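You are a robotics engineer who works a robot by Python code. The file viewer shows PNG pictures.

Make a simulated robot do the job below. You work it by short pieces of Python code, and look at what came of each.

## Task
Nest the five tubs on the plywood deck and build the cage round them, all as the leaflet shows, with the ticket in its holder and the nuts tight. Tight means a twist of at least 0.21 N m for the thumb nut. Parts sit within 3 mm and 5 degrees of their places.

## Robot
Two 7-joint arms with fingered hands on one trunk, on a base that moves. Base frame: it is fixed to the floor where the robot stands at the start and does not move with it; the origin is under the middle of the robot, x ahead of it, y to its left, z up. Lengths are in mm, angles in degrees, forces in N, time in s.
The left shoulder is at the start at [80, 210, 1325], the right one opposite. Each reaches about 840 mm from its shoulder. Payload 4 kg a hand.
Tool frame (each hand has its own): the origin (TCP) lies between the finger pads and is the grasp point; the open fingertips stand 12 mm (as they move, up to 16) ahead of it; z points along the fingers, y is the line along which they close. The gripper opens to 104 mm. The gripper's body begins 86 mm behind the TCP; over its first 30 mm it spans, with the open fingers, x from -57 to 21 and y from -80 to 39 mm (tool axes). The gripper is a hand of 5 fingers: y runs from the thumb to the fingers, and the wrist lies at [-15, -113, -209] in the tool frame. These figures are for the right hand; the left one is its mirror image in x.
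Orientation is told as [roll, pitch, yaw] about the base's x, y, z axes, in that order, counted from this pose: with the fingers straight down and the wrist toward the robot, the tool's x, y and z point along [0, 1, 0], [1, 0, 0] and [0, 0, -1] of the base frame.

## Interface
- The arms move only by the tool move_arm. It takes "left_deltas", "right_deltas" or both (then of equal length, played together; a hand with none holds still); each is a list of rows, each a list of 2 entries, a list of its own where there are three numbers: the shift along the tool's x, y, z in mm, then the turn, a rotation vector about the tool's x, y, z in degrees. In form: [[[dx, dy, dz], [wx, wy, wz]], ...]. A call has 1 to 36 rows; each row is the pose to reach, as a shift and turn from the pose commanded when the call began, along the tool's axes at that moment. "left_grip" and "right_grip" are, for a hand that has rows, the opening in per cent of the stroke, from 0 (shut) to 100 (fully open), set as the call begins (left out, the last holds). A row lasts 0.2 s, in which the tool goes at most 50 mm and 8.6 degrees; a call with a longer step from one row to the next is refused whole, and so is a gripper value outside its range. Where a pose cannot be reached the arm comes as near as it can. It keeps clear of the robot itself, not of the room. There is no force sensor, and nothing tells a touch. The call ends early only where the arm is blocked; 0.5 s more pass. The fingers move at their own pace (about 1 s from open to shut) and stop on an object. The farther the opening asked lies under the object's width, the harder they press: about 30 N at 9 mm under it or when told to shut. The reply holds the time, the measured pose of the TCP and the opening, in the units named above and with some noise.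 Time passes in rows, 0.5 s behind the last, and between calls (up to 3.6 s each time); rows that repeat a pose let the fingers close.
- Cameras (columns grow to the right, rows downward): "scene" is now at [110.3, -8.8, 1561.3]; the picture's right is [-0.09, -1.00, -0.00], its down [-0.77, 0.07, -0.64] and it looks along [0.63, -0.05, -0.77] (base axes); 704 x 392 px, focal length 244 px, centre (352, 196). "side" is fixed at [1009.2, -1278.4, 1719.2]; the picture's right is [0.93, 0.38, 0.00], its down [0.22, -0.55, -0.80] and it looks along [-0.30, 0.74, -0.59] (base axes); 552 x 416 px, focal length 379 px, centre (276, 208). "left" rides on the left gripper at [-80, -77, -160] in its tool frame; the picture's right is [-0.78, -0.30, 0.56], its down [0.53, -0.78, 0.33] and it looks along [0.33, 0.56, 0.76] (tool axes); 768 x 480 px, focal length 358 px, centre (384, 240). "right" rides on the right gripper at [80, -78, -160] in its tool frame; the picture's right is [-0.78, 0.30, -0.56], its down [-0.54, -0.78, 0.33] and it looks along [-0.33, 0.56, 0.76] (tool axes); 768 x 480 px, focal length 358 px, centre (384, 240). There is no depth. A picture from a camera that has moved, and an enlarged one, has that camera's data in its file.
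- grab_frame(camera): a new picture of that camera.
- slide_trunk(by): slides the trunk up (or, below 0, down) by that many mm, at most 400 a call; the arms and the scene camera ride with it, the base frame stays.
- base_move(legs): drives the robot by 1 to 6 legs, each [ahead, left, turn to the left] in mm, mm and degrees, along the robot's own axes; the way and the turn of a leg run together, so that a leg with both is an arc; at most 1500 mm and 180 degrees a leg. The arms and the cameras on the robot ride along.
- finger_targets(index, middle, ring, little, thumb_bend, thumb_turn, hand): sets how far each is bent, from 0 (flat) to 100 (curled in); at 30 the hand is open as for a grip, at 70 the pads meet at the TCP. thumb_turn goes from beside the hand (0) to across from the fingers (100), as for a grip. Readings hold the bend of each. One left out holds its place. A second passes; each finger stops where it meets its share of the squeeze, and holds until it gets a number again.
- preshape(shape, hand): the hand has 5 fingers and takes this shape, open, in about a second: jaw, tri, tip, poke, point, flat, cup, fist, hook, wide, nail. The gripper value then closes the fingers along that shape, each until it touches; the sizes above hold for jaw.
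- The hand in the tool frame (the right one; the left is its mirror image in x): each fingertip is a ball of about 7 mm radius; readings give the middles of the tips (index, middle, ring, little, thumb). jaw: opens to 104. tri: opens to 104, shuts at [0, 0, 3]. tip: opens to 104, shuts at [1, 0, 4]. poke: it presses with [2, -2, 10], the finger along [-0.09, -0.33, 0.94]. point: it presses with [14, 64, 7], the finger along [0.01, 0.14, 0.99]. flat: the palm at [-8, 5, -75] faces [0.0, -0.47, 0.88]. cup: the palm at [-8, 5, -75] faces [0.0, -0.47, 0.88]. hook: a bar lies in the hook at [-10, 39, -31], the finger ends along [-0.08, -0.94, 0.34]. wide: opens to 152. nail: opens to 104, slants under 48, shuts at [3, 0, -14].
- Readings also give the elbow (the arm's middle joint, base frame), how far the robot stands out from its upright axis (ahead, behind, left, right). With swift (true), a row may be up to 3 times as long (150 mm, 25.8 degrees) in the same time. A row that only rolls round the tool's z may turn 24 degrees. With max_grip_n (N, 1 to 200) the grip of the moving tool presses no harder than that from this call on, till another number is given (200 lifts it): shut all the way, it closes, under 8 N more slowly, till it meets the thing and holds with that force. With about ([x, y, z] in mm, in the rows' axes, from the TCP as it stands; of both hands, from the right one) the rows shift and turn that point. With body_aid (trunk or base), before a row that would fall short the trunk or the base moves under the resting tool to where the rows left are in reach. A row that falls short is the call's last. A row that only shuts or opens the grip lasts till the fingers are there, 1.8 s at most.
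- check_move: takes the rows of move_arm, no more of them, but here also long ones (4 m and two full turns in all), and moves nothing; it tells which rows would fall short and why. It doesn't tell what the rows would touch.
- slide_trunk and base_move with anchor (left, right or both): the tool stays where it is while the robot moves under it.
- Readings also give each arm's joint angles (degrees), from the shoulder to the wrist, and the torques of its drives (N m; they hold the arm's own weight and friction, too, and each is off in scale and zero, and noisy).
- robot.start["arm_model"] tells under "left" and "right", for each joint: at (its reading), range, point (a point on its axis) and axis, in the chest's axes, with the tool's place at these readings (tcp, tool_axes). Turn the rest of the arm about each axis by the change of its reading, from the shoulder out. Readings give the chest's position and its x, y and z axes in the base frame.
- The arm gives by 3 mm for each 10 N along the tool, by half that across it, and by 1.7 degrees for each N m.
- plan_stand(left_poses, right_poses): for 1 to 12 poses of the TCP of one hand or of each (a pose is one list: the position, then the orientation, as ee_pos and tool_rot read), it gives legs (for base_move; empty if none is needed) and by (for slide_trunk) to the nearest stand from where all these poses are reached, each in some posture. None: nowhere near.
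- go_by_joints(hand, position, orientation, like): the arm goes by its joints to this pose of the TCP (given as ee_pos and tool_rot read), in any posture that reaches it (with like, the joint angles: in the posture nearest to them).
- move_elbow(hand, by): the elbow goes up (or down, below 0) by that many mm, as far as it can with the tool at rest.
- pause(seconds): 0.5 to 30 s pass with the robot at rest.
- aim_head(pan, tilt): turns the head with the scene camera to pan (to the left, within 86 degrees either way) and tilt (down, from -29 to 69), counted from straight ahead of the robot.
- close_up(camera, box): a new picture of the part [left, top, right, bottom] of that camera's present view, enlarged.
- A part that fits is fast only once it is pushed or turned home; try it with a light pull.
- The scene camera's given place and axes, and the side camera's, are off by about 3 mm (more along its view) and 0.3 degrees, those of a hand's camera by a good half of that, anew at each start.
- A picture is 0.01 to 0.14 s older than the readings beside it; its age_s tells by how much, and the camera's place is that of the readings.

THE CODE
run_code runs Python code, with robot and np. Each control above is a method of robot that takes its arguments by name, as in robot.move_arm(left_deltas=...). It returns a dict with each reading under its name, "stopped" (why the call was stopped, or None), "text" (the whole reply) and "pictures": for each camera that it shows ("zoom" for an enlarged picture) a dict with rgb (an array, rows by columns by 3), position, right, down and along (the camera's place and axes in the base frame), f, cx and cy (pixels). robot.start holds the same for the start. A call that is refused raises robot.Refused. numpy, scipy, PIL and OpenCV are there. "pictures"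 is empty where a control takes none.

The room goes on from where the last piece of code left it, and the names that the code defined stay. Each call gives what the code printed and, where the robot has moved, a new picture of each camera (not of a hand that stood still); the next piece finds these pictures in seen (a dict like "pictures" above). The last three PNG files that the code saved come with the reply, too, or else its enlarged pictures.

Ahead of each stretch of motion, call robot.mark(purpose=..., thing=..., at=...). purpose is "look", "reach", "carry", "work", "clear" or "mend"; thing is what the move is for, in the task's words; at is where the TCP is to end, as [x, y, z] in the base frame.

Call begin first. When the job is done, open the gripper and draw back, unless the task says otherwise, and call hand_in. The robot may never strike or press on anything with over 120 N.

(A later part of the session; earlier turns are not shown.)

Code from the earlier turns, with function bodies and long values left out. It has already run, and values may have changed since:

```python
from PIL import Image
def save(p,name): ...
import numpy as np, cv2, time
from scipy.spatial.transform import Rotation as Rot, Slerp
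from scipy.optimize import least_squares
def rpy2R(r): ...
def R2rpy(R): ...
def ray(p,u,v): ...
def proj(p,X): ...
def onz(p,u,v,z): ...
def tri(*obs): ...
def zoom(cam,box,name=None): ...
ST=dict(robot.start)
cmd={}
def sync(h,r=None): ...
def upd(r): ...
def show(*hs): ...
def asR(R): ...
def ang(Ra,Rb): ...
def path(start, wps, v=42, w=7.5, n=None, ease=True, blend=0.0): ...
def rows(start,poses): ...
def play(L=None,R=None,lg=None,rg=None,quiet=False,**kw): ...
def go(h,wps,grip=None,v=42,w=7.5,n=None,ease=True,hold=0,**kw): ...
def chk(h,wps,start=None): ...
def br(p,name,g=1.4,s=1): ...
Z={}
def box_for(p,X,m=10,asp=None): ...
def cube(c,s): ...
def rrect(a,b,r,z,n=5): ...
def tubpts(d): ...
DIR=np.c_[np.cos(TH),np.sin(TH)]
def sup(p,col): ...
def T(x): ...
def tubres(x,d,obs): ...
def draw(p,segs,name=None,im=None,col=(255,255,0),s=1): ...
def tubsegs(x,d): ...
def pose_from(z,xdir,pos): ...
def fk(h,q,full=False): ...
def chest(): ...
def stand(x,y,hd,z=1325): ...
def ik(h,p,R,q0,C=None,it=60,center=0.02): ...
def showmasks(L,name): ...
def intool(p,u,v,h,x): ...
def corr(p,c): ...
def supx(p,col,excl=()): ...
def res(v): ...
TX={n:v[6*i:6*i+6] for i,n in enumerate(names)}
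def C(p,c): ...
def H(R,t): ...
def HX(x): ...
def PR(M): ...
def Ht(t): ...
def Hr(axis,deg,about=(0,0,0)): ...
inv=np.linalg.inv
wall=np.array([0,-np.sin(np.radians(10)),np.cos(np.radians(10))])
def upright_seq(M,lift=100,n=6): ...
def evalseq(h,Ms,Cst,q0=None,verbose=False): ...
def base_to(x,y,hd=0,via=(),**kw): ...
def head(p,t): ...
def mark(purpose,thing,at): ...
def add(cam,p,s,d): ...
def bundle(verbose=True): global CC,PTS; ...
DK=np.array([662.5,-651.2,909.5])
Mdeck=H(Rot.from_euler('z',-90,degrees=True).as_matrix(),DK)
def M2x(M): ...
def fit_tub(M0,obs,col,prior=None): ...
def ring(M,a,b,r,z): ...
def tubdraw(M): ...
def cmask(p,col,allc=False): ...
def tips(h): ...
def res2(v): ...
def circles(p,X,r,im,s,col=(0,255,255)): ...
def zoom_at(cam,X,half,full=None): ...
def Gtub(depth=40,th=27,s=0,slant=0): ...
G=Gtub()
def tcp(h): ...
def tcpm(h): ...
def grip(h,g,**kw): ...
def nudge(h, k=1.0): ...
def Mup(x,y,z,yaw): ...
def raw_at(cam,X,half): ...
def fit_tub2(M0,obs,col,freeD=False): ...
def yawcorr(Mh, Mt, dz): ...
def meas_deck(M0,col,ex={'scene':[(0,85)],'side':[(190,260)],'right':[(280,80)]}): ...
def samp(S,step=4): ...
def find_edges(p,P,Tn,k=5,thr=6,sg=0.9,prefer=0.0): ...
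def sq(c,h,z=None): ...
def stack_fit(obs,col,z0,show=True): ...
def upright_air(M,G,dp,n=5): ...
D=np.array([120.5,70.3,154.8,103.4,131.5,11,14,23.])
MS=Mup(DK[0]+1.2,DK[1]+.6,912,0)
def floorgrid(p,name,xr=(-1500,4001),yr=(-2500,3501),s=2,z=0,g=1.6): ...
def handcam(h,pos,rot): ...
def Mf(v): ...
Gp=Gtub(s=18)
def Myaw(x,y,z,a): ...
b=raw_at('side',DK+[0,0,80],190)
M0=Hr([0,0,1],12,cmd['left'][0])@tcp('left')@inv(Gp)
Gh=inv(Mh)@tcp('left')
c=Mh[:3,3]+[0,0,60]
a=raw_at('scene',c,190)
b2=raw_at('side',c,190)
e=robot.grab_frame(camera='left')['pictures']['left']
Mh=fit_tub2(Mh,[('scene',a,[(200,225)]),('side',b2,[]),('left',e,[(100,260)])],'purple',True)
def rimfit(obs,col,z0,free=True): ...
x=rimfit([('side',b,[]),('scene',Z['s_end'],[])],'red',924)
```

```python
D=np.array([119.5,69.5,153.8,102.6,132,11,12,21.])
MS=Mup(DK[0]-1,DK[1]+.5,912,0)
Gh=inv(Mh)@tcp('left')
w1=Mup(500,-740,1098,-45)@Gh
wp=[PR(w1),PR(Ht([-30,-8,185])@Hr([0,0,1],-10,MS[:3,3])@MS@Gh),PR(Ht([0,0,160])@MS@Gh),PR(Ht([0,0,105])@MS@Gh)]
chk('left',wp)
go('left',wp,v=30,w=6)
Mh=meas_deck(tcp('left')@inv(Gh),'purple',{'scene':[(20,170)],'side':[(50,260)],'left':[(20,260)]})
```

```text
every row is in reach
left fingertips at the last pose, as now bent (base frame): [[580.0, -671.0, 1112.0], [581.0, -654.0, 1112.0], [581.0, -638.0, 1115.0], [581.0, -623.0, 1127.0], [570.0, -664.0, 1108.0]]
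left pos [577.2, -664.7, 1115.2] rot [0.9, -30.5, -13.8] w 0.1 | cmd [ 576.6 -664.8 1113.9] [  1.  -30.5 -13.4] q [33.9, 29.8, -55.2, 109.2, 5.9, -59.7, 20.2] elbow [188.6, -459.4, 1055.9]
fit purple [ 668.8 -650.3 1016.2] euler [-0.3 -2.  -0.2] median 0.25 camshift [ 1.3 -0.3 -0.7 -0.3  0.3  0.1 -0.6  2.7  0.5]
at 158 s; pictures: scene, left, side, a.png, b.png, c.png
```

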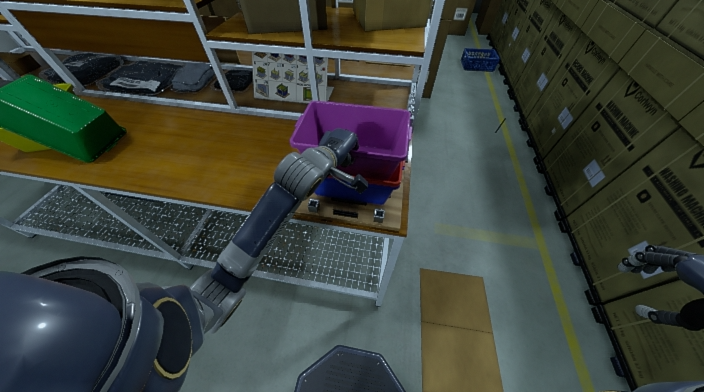

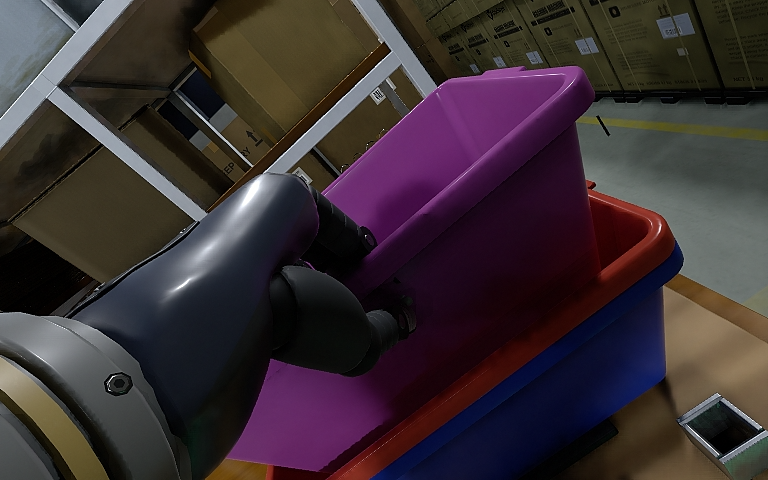

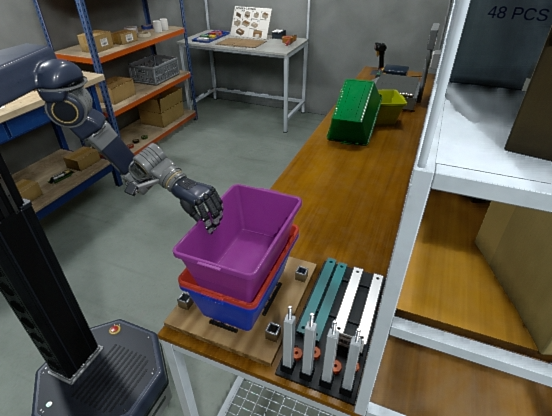

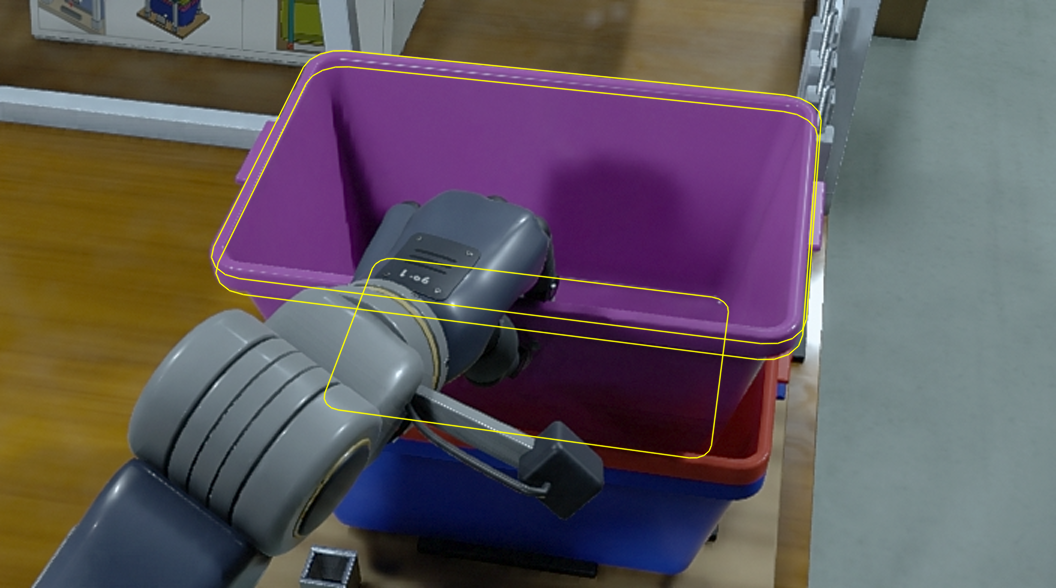

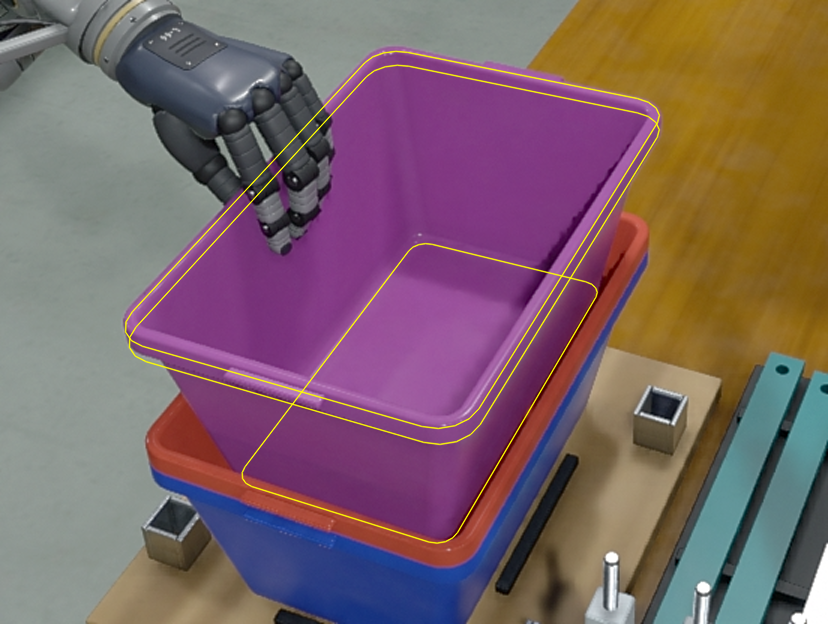

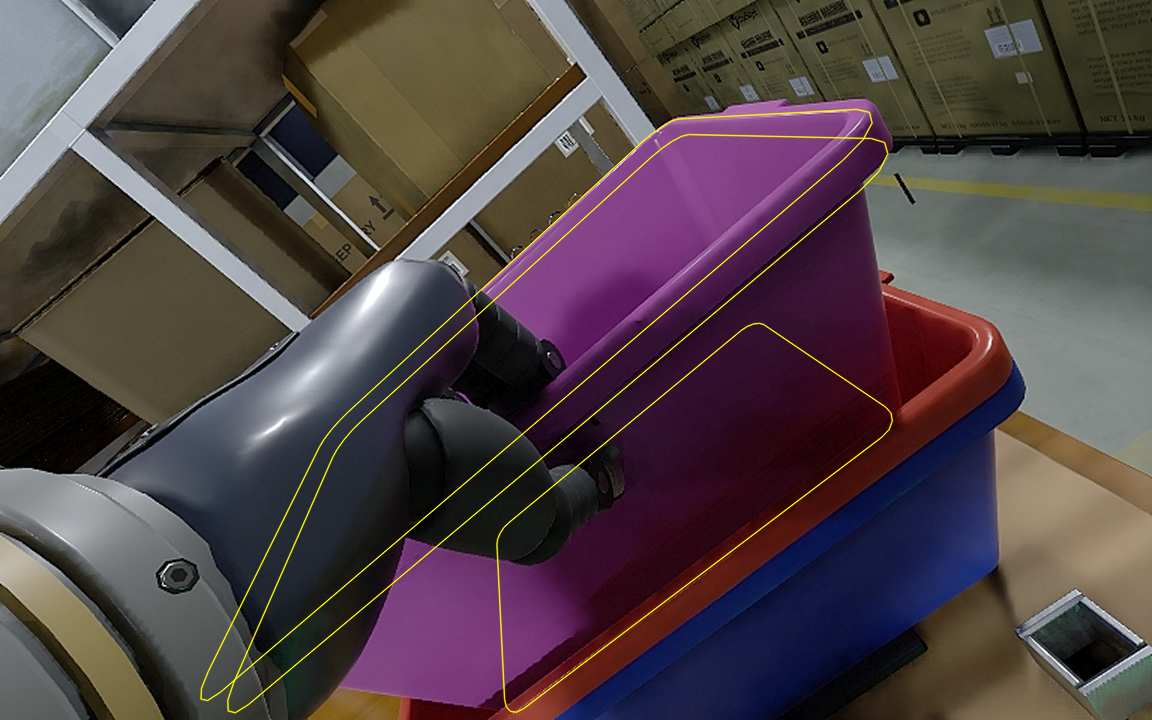

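```python
def nest(h,Mh,ztop,thing,away):
    dz=ztop+13-tips(h)[4,2]
    Mt=Ht([0.5,0,Mh[2,3]+dz-MS[2,3]])@MS
    K=Mt@inv(Mh);Tn=K@tcp(h);Tn[2,3]=cmd[h][0][2]+dz
    go(h,[PR(Tn)],v=14,w=2)
    mark('clear',thing,away[0])
    grip(h,9)
    p0=cmd[h][0]
    go(h,[(p0+[0,0,2],None),(p0+[0,0,7],None)],grip=26,n=3,ease=False)
    go(h,[(p0+[-4,0,38],None),(p0+[-12,0,70],None),away],v=35)
nest('left',Mh,1055,'purple tub',([440,-560,1200],[0,-15,-5]))
b=raw_at('side',DK+[0,0,80],190)
x=rimfit([('side',b,[])],'purple',936,False)
draw(C(b,'side'),sum([tubdraw(Ht([0,0,2.5+12*i])@Mdeck)[1:2] for i in range(3)],[])+tubdraw(Ht([0,0,2.5])@Mdeck)[:1],'a.png',s=2.2)
```

```text
left pos [573.3, -665.9, 1072.8] rot [0.6, -28.6, -13.0] w 0.1 | cmd [ 573.3 -665.9 1072.9] [  0.8 -28.5 -13.1] q [35.4, 24.0, -56.8, 106.6, 3.1, -55.3, 18.4] elbow [159.9, -471.9, 1046.8]
left pos [573.0, -667.2, 1075.6] rot [0.6, -28.7, -13.0] w 11.5 | cmd [ 573.3 -665.9 1072.9] [  0.8 -28.5 -13.1] q [35.2, 24.2, -56.7, 106.7, 3.2, -55.5, 18.5] elbow [166.2, -465.5, 1045.9]
left pos [573.6, -664.7, 1080.1] rot [0.7, -28.5, -13.2] w 31.9 | cmd [ 573.3 -665.9 1079.9] [  0.8 -28.5 -13.1] q [35.7, 26.0, -57.7, 107.1, 3.8, -56.8, 19.7] elbow [170.2, -466.6, 1050.3]
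left pos [440.5, -559.3, 1200.1] rot [0.1, -15.0, -5.0] w 25.6 | cmd [ 440. -560. 1200.] [  0. -15.  -5.] q [41.3, 46.4, -38.1, 132.9, 31.4, -109.9, 23.8] elbow [227.9, -401.8, 1101.6]
purple dx,dy,yaw [1.8, 0.82, 0.59] top z 1069.2 half [153.8 102.6] r 21.0 0.19
at 164 s; pictures: scene, left, side, a.png
```

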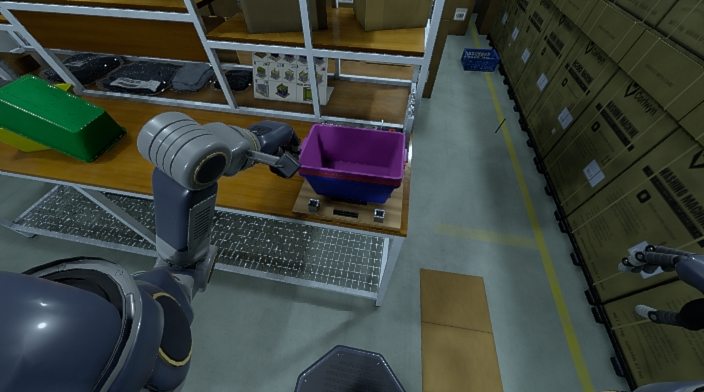

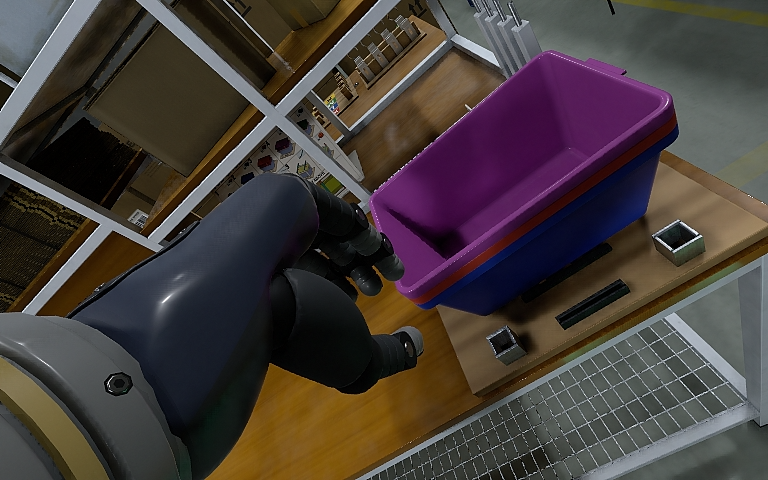

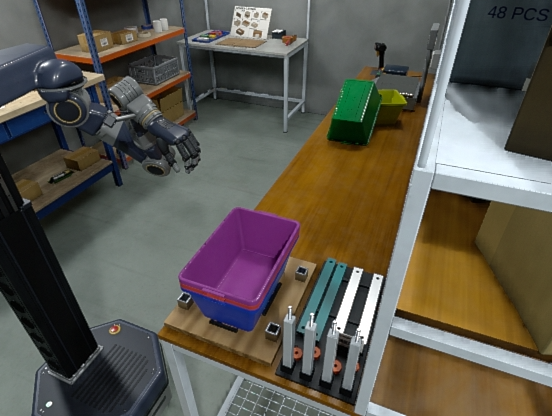

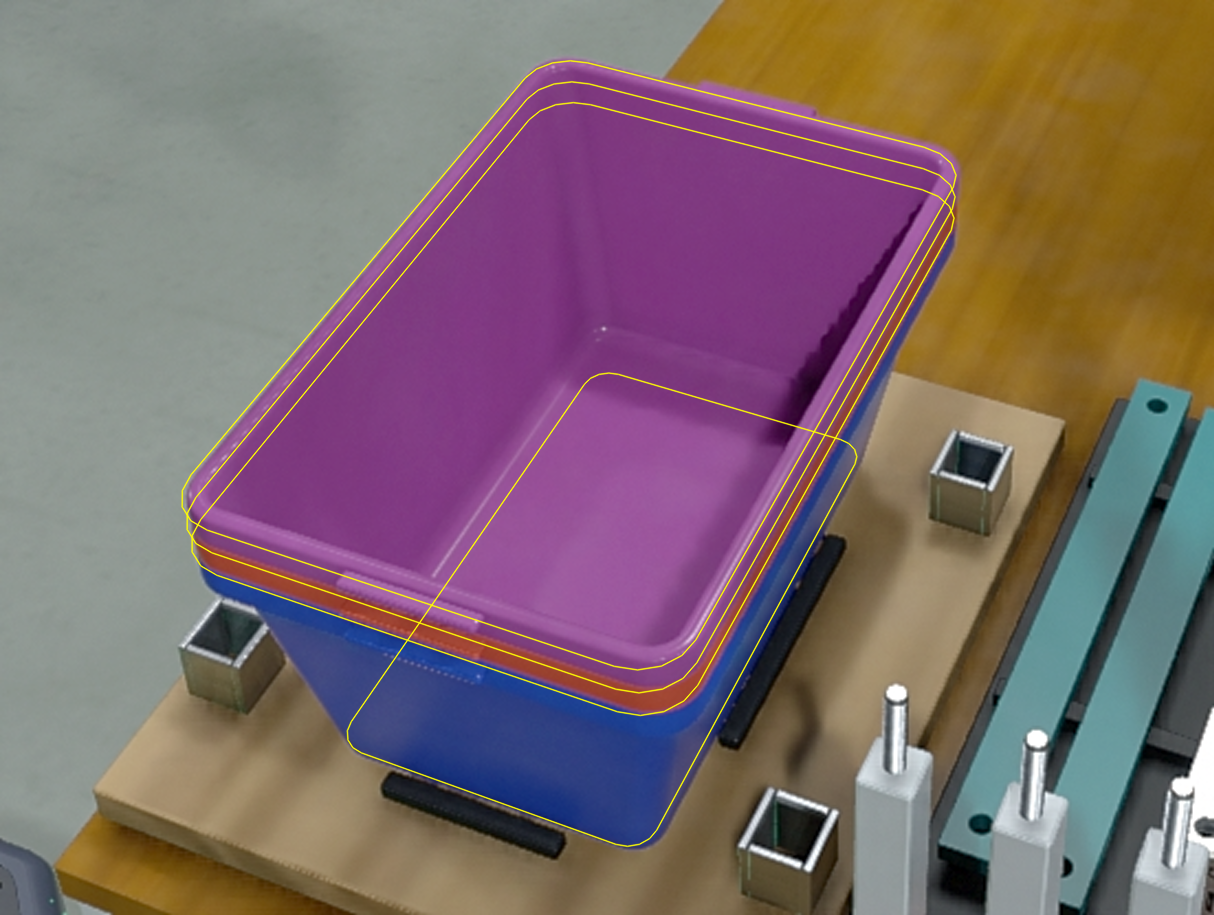

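```python
mark('reach','green tub',[689,442,1060])
base_to(90,450,0);head(0,50)
Mg=HX(TX['g'])
a=raw_at('scene',[700,540,1000],230);b=raw_at('side',[720,540,1000],200);e=robot.grab_frame(camera='left')['pictures']['left'];e2=robot.grab_frame(camera='right')['pictures']['right']
br(a,'a.png',s=2,g=1.4)
```

```text
[[np.float64(89.0), np.float64(1210.1), -0.2]] -> [88.4, 445.5, 0.1] stopped None
at 172 s; pictures: scene, right, left, side, a.png
```

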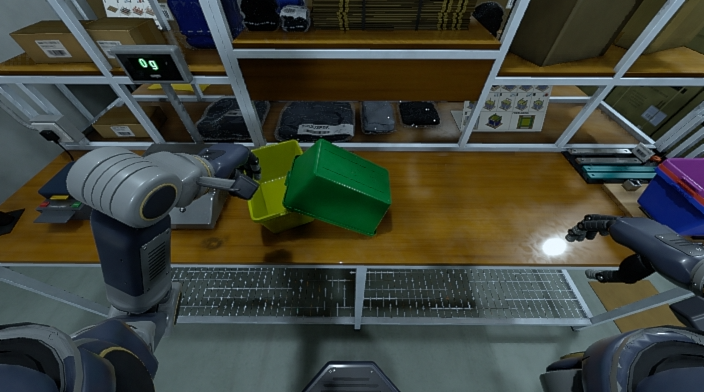

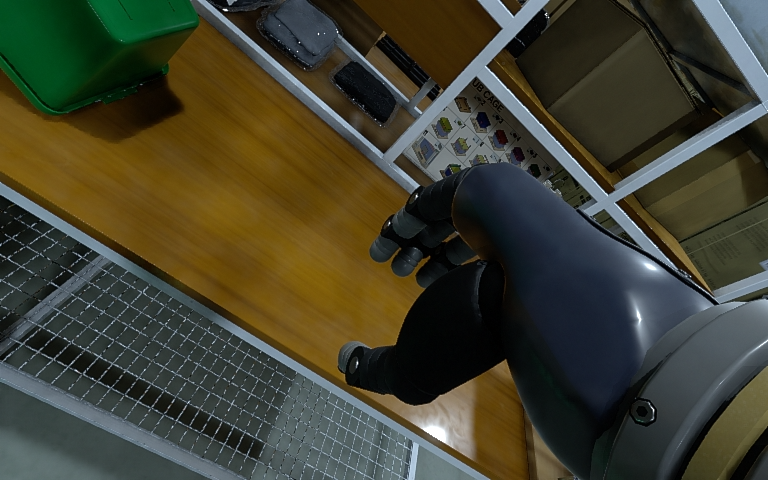

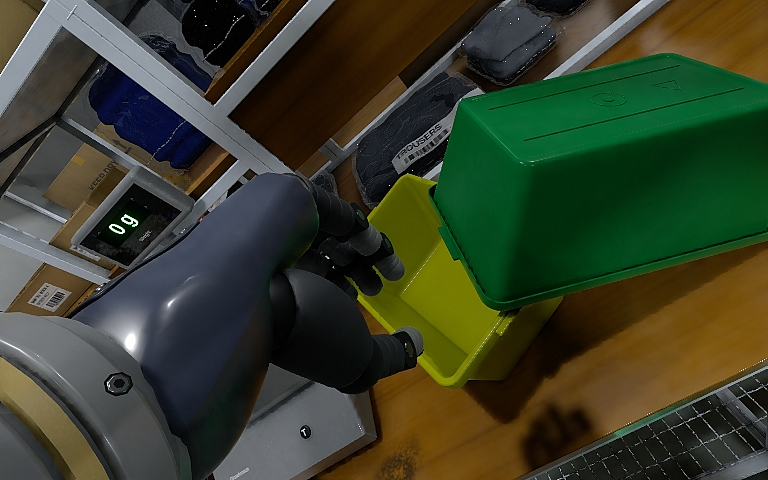

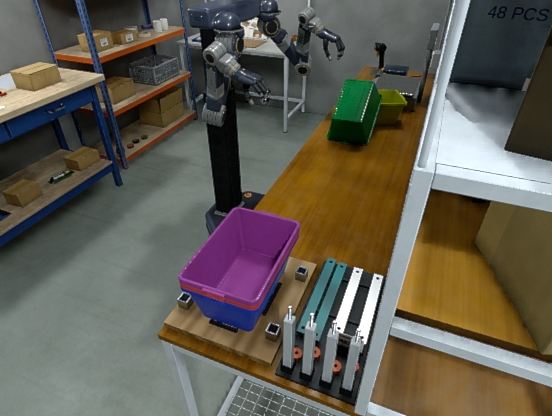

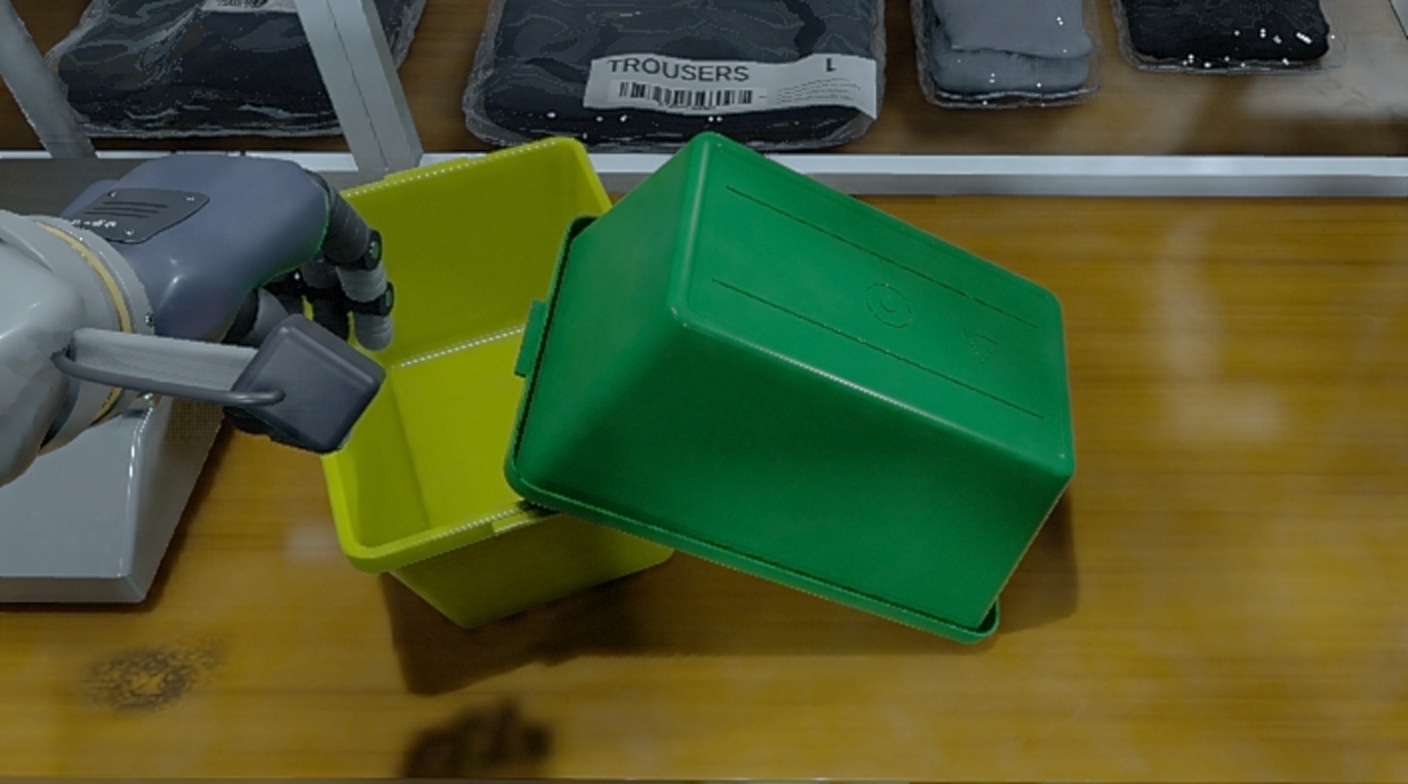

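```python
Z['s_g2']=a;Z['d_g2']=b;Z['l_g2']=e;Z['r_g2']=e2
Mg=fit_tub2(Mg,[('scene',a,[]),('side',b,[]),('left',e,[(290,80)]),('right',e2,[(130,330)]),('scene',Z['s_green'],[])],'green',True)
Mg=fit_tub2(Mg,[('scene',a,[]),('side',b,[]),('left',e,[(290,80)]),('right',e2,[(130,330)]),('scene',Z['s_green'],[])],'green');print(np.round(Mg,3).tolist())
oo=[(C(a,'scene'),supx(a,'yellow',[(175,250),(330,60)])),(C(b,'side'),supx(b,'yellow',[(95,265)])),(C(e,'left'),supx(e,'yellow',[(290,20),(145,205)]))]
def Mf(v): return H(Rot.from_euler('z',v[2],degrees=True).as_matrix(),[v[0],v[1],893+v[3]])
f=least_squares(lambda v:np.r_[tubres(M2x(Mf(v)),D,oo),v[3]*2],[750,630,25,0],loss='soft_l1');print(f.x,np.median(abs(f.fun)));My=Mf(f.x)
draw(C(a,'scene'),tubdraw(Mg)+tubdraw(My),'a.png',s=1.8);draw(C(e,'left'),tubdraw(Mg)+tubdraw(My),'b.png',s=1.5);draw(C(b,'side'),tubdraw(Mg)+tubdraw(My),'c.png',s=1.8)
```

```text
fit green [ 690.6  434.3 1084.6] euler [-149.5   -1.5   -1.4] median 0.4 camshift [ 0.6 -0.1  0.9 -3.  -0.1  0.1 -2.   0.6  0.2  0.1  0.6  0.5 -0.3 -0.6 -0.8] [119.8  70.6 152.2 102.2 132.5  12.   13.2  20.2]
fit green [ 691.3  434.7 1084.7] euler [-149.5   -1.7   -1.3] median 0.57 camshift [-0.3 -0.5 -0.  -2.1  0.5 -0.2 -3.3  1.   0.4 -0.2  0.8  0.9  0.3 -0.6 -2.3] 
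[[0.006, 0.999, 0.037, 691.273], [0.861, -0.024, 0.507, 434.703], [0.508, 0.029, -0.861, 1084.674], [0.0, 0.0, 0.0, 1.0]]
[744.3 681.3  24.   -1.2] 1.9104524900114268
at 172 s; pictures: a.png, b.png, c.png
```

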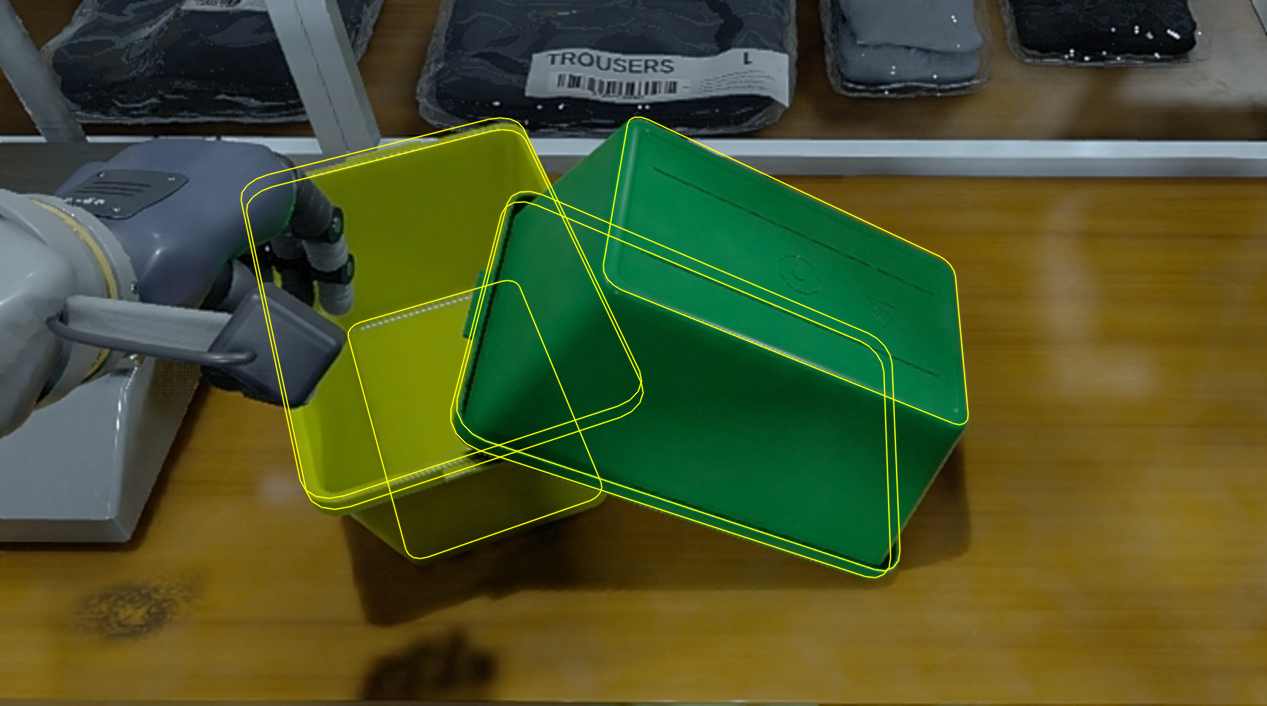

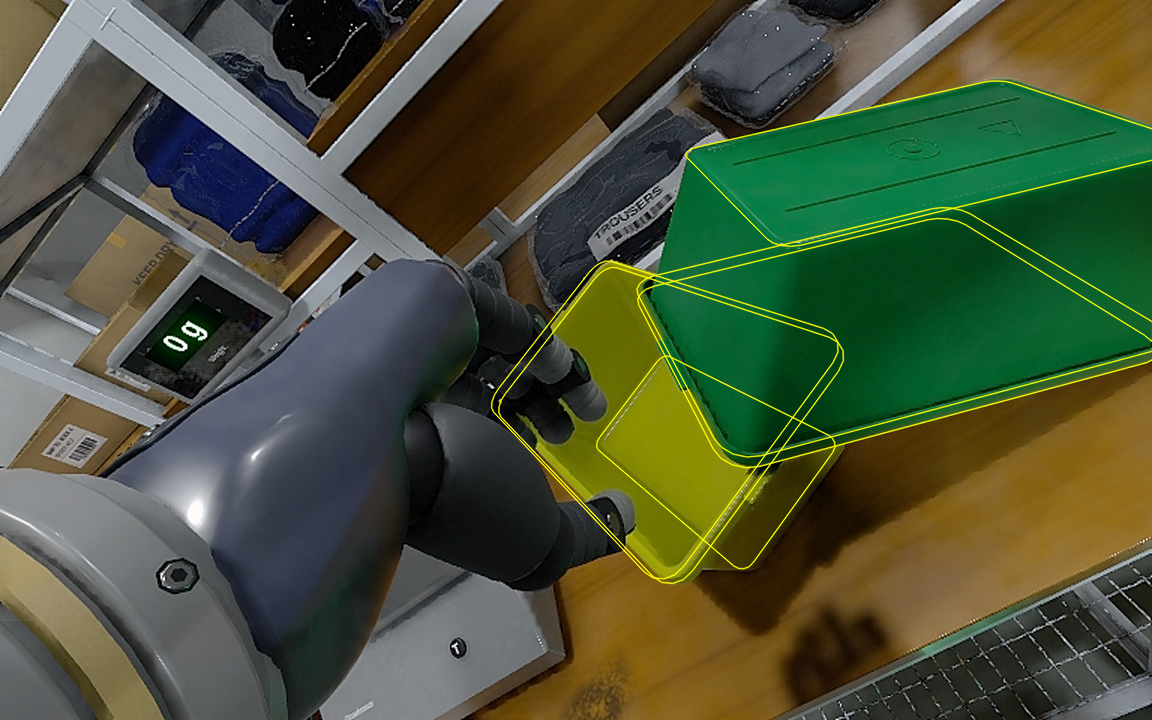

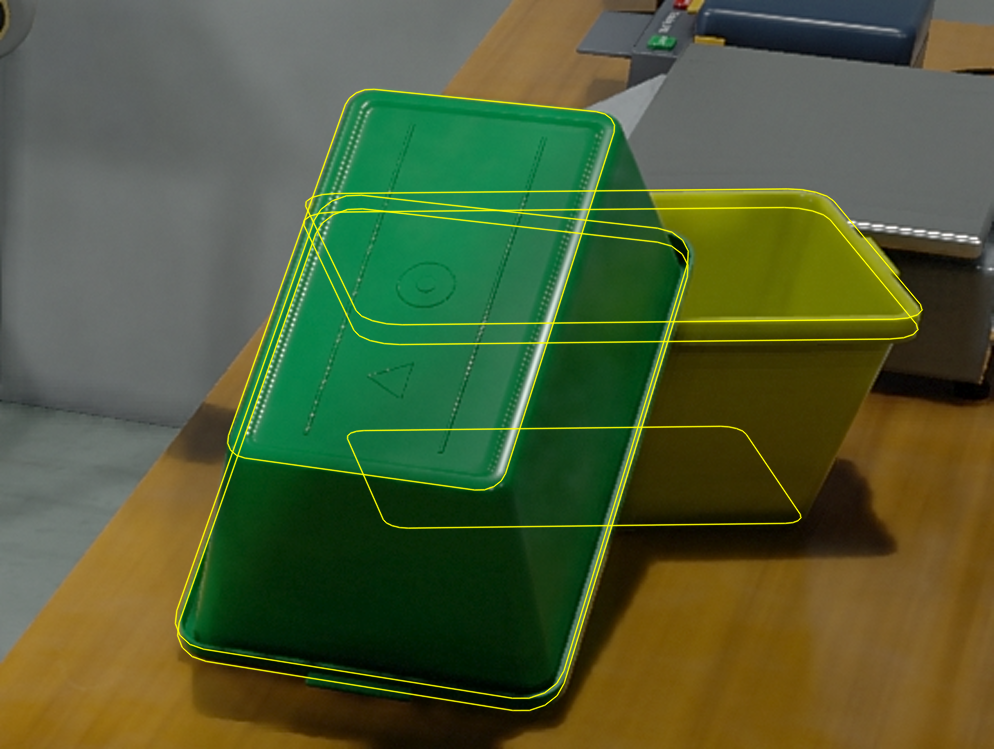

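```python
Gw=Ht([5,0,22]);F180=Hr([0,0,1],180)
def Mho(x,y,z,az,el): # tub with its opening toward azimuth az, elevation el, +y wall on top; x,y,z = centre of its bottom
    a,e_=np.radians(az),np.radians(el);zt=np.array([np.cos(a)*np.cos(e_),np.sin(a)*np.cos(e_),np.sin(e_)]);xt=np.array([-np.sin(a),np.cos(a),0]);return H(np.c_[xt,np.cross(zt,xt),zt],[x,y,z])
def blend(A,B,n): return [H(R,p) for p,R in path(PR(A),[PR(B)],n=n,ease=False)]
cs=chest();best=[]
g0=Mg@Gw;g1=Ht([0,-20,70])@g0
qr,*_=ik('right',g0[:3,3],g0[:3,:3],ST['right_joint angles'],it=80);print('grasp q',qr)
for x in(520,580):
 for y in(250,400):
  for z in(1050,1120):
   for az,el in((0,0),(0,15),(25,0),(25,15),(-15,10)):
    M=Mho(x,y,z,az,el)
    r1=evalseq('right',blend(g1,M@Gw,3),cs,qr);L=M@F180
    r2=evalseq('left',[Ht([0,0,60])@L@Ht(wall*60)@G,L@Ht(wall*60)@G,L@G],cs)
    best.append((x,y,z,az,el,r1,r2))
for b_ in best:
    if b_[5][0]<1 and b_[6][0]<1: print(b_[:5],float(b_[5][1]),float(b_[6][1]))
```

```text
grasp q [ 16.9  46.2 -48.9  83.   31.8 -65.1  48.8]
(520, 400, 1050, 0, 15) 6.6 5.2
(520, 400, 1050, 25, 0) 38.2 1.0
(520, 400, 1050, 25, 15) 33.0 4.1
(520, 400, 1120, 25, 15) 36.0 1.1
at 172 s; pictures: none, as the robot has not moved
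```

```python
def ikbest(h,M,cs,seeds):
    out=[]
    for s in seeds:
        q,ep,er,m,pts=ik(h,M[:3,3],M[:3,:3],s,cs,it=35,center=.05);out.append((m-(ep+3*er)*3,q,pts))
    return max(out,key=lambda t:t[0])
sl=[[45,85,-85,75,85,-92,25],[20,70,-50,60,40,-90,40]]
res_=[]
for x in(500,560,620):
 for y in(300,420):
  for z in(1040,1110):
   for az,el in((0,0),(0,20),(20,10),(20,25),(40,20)):
    M=Mho(x,y,z,az,el);L=M@F180
    r1=ikbest('right',M@Gw,cs,[qr])[0];r2=min(ikbest('left',Ht([0,0,45])@L@Ht(wall*55)@G,cs,sl[:1])[0],ikbest('left',L@G,cs,sl[:1])[0])
    res_.append((min(r1,r2),x,y,z,az,el,round(r1),round(r2)))
for r_ in sorted(res_,reverse=True)[:25]: print(r_[1:])
```

```text
(560, 300, 1040, 20, 25, 15, 13)
(500, 420, 1040, 20, 25, 13, 13)
(500, 420, 1040, 0, 20, 14, 13)
(500, 300, 1040, 0, 20, 21, 13)
(500, 420, 1040, 40, 20, 22, 12)
(500, 300, 1040, 20, 25, 15, 12)
(560, 420, 1040, 40, 20, 21, 12)
(560, 420, 1040, 0, 20, 11, 13)
(620, 420, 1040, 40, 20, 14, 11)
(500, 420, 1040, 20, 10, 36, 10)
(500, 300, 1040, 20, 10, 35, 9)
(500, 300, 1040, 40, 20, 9, 11)
(500, 420, 1110, 20, 25, 29, 6)
(620, 420, 1110, 40, 20, 33, 6)
(560, 300, 1040, 40, 20, 5, 10)
(560, 420, 1110, 20, 25, 5, 6)
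(500, 420, 1110, 40, 20, 36, 5)
(500, 300, 1110, 20, 25, 29, 5)
(560, 420, 1110, 40, 20, 36, 5)
(500, 420, 1110, 0, 20, 4, 6)
(500, 300, 1110, 40, 20, 18, 4)
(560, 420, 1040, 20, 10, 20, 4)
(500, 420, 1110, 20, 10, 44, 3)
(560, 300, 1110, 40, 20, 3, 4)
(620, 420, 1040, 20, 25, -3, 15)
at 172 s; pictures: none, as the robot has not moved
```

```python
MHO=Mho(515,275,1045,8,17)
print(evalseq('right',blend(g1,MHO@Gw,4),cs,qr,verbose=True))
L=MHO@F180;print(evalseq('left',[Ht([0,0,55])@L@Ht(wall*55)@G,L@Ht(wall*55)@G,L@G],cs,sl[0],verbose=True))
mark('reach','green tub',(Mg@Gw)[:3,3])
upd(robot.preshape(shape='wide',hand='right'));print(ST['right_bend'],ST['right_fingertips'],ST['right_grip_width'])
pre=Mg@Ht([0,0,-32])@Gw
Rr=path(cmd['right'],[([560,260,1190],[15,-5,0]),PR(Mg@Ht([0,0,-75])@Gw),PR(pre)],v=38)
Ll=path(cmd['left'],[([570,660,1270],[0,0,-5])],n=len(Rr))
play(L=Ll,R=Rr,lg=65,rg=100)
nudge('right',.7);nudge('left',.7)
X=tips('right');print((X-Mg[:3,3])@Mg[:3,:3])
for cam,n in(('side','a.png'),('scene','b.png')):
    p=zoom_at(cam,X.mean(0),110);im=draw(p,tubdraw(Mg),s=2);circles(p,X,7,im,2);Image.fromarray(im).save(n)
e=robot.grab_frame(camera='right')['pictures']['right'];draw(C(e,'right'),tubdraw(Mg),'c.png',s=1.5)
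```

```text
[ 652.9  393.4 1116.6] [ 28.6 -27.6  -6.4] q [ 33.6  25.8 -56.9 109.2   5.8 -53.9  44.7] err 0.0 0.0 elbow [ 260.4  154.6 1048.7] wrist [ 459.   301.1 1220.5]
[ 613.6  356.5 1094.9] [ 29.6 -53.5 -12.7] q [ 21.9 -11.  -30.7 110.2  21.   -7.5  -9.1] err 0.0 0.0 elbow [  96.3  253.7 1032. ] wrist [ 385.4  288.6 1107.4]
[ 574.4  319.7 1073.1] [ 46.6 -78.8 -34.2] q [-28.5 -17.1  12.   92.4  14.7  44.   -2.9] err 0.0 0.0 elbow [  73.2  188.4 1042.2] wrist [357.1 271.2 987.6]
[ 535.1  282.9 1051.4] [-180.  -73. -172.] q [-28.3  -8.2  19.8  64.5   2.7  87.1   1. ] err 0.0 0.0 elbow [ 111.7  212.4 1029. ] wrist [371.9 244.8 881.7]
(np.float64(0.0), np.float64(27.9))
[ 628.2  290.9 1237.5] [-0. 36.  8.] q [ -33.7  104.1  -81.5    3.    81.5 -101.4   45. ] err 7.8 2.6 elbow [ 422.3  510.3 1393.5] wrist [ 642.4  321.  1471.8]
[ 628.2  290.9 1182.5] [-0. 36.  8.] q [-33.8  98.8 -77.7   3.   77.5 -97.8  44.8] err 3.0 1.0 elbow [ 426.6  506.7 1364.8] wrist [ 651.4  314.3 1418.2]
[ 579.7  284.1 1157.5] [-0. 36.  8.] q [-23.6  93.9 -77.5  30.8  80.3 -99.3  61.9] err 0.0 0.0 elbow [ 451.2  553.7 1339.4] wrist [ 608.5  303.3 1393.5]
(np.float64(15.5), np.float64(1.0))
[15.0, 17.0, 15.0, 6.0, 0.0, 100.0] [[5.6, 81.6, -12.4], [-10.8, 81.3, -11.2], [-27.9, 80.7, -14.4], [-45.1, 73.9, -32.3], [-1.7, -82.2, -13.6]] 147.6
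left pos [569.1, 656.4, 1270.3] rot [0.1, -0.1, -5.0] w 68.1 | cmd [ 570.  660. 1270.] [ 0.  0. -5.] q [47.8, 84.8, -47.3, 106.5, 67.1, -106.2, 39.0] elbow [357.5, 886.1, 1281.4]
right pos [691.3, 431.1, 1096.2] rot [30.6, -1.8, -1.3] w 151.3 | cmd [ 690.9  433.9 1095.8] [30.5 -1.7 -1.3] q [22.7, 51.6, -53.7, 86.8, 37.6, -67.7, 51.5] elbow [370.7, 131.8, 1126.2]
[[  8.7  82.4 -26.2]
 [ -9.1  83.2 -24.6]
 [-26.   83.3 -28.6]
 [-43.2  78.4 -50.3]
 [  2.2 -83.5 -26.8]]
at 177 s; pictures: scene, right, left, side, a.png, b.png, c.png
```

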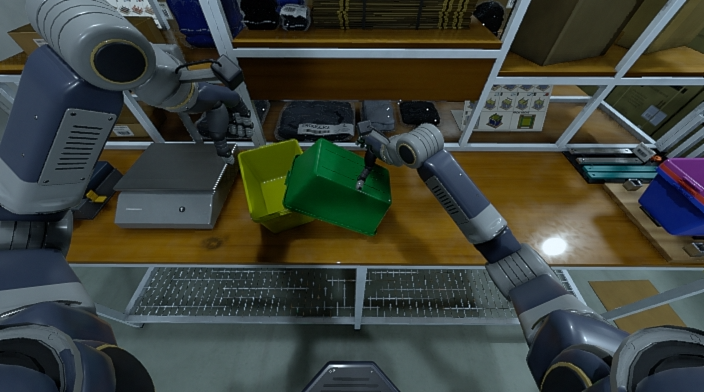

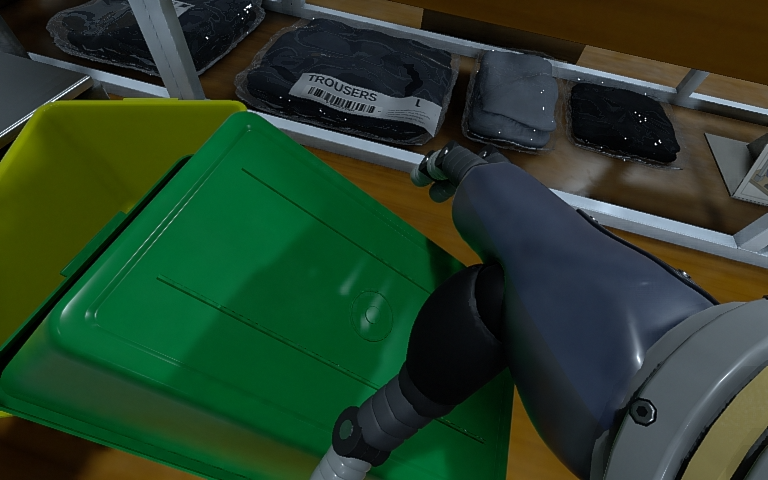

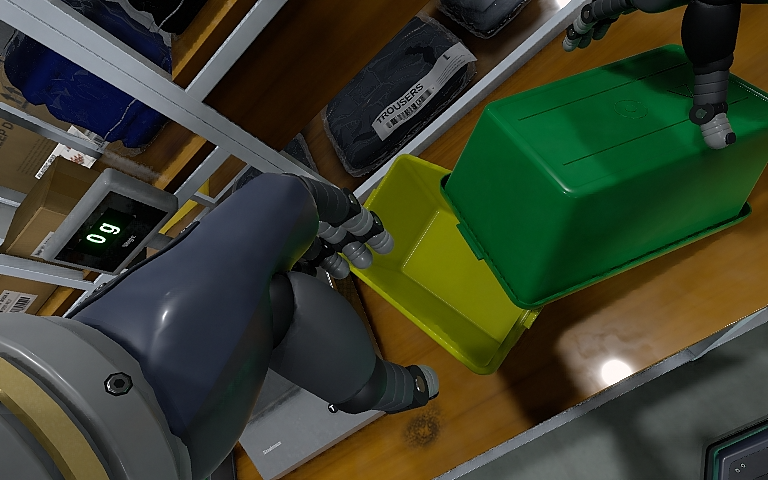

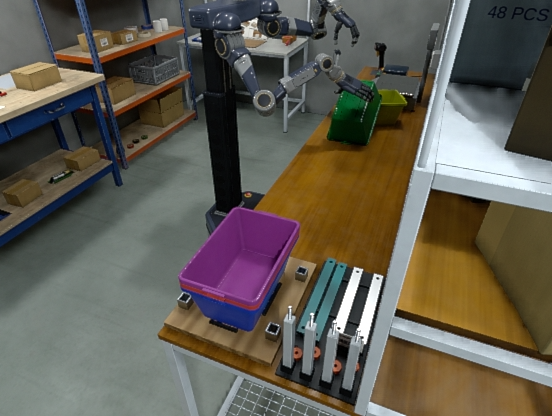

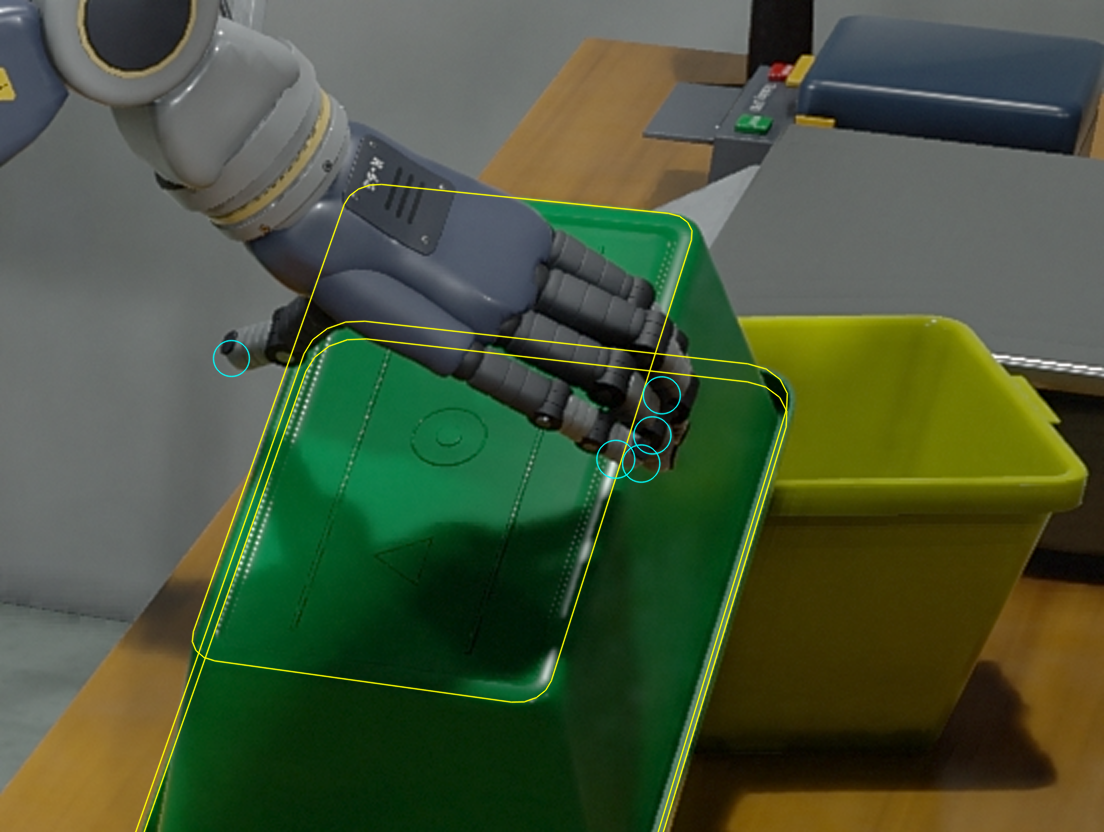

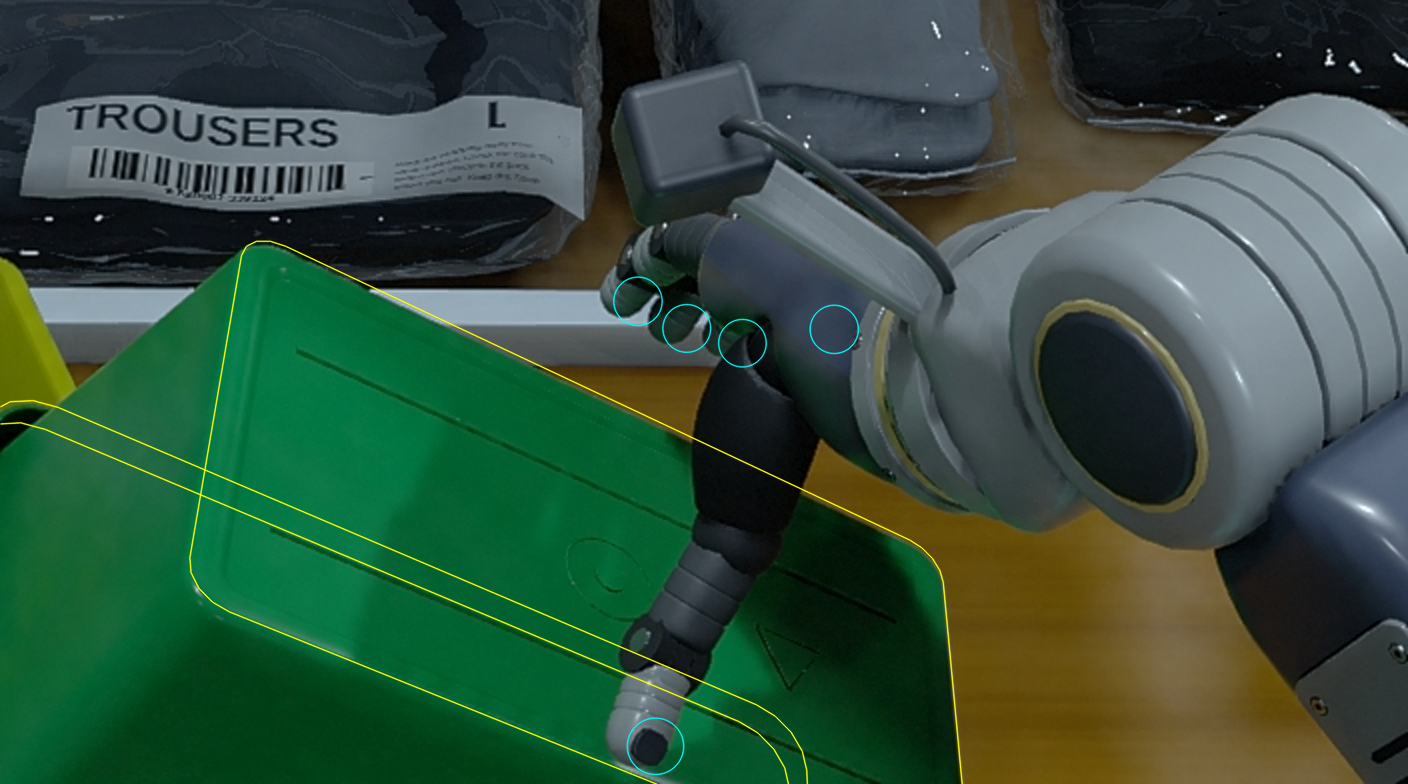

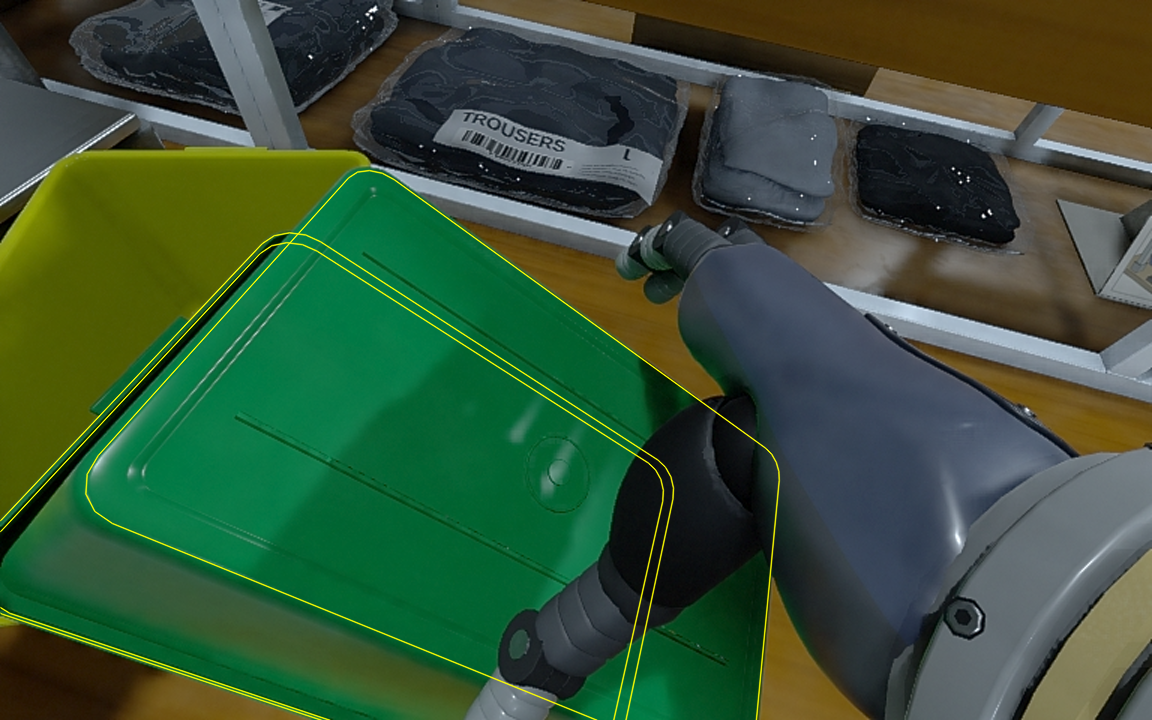

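```python
X=tips('right');ps_=zoom_at('scene',X.mean(0),110);pd_=zoom_at('side',X.mean(0),110);er=C(e,'right')
print('IP cap R',intool(er,520/1.5,642/1.5,'right',7),'scene',intool(ps_,643/2,640/2,'right',7),'side',intool(pd_,283/2,355/2,'right',-8))
print('MCP ball',intool(ps_,738/2,545/2,'right',0),'nail',intool(ps_,650/2,745/2,'right',-1))
print('ring PIP',intool(pd_,610/2,388/2,'right',-36),'lit PIP',intool(pd_,547/2,418/2,'right',-51),'lit DIP',intool(pd_,590/2,442/2,'right',-50))
pl=zoom('left',[520,0,768,170]);br(pl,'a.png',s=1.6,g=1.8);pl=C(pl,'left')
```

```text
IP cap R [  7.  -61.5 -19.5] scene [  7.  -56.1 -20.8] side [ -8.  -59.9 -29.6]
MCP ball [  0.  -46.4 -53.6] nail [ -1.  -80.7 -11.6]
ring PIP [-36.   73.7 -64.9] lit PIP [-51.   54.3 -62.8] lit DIP [-50.   69.6 -51.1]
at 177 s; pictures: a.png
```

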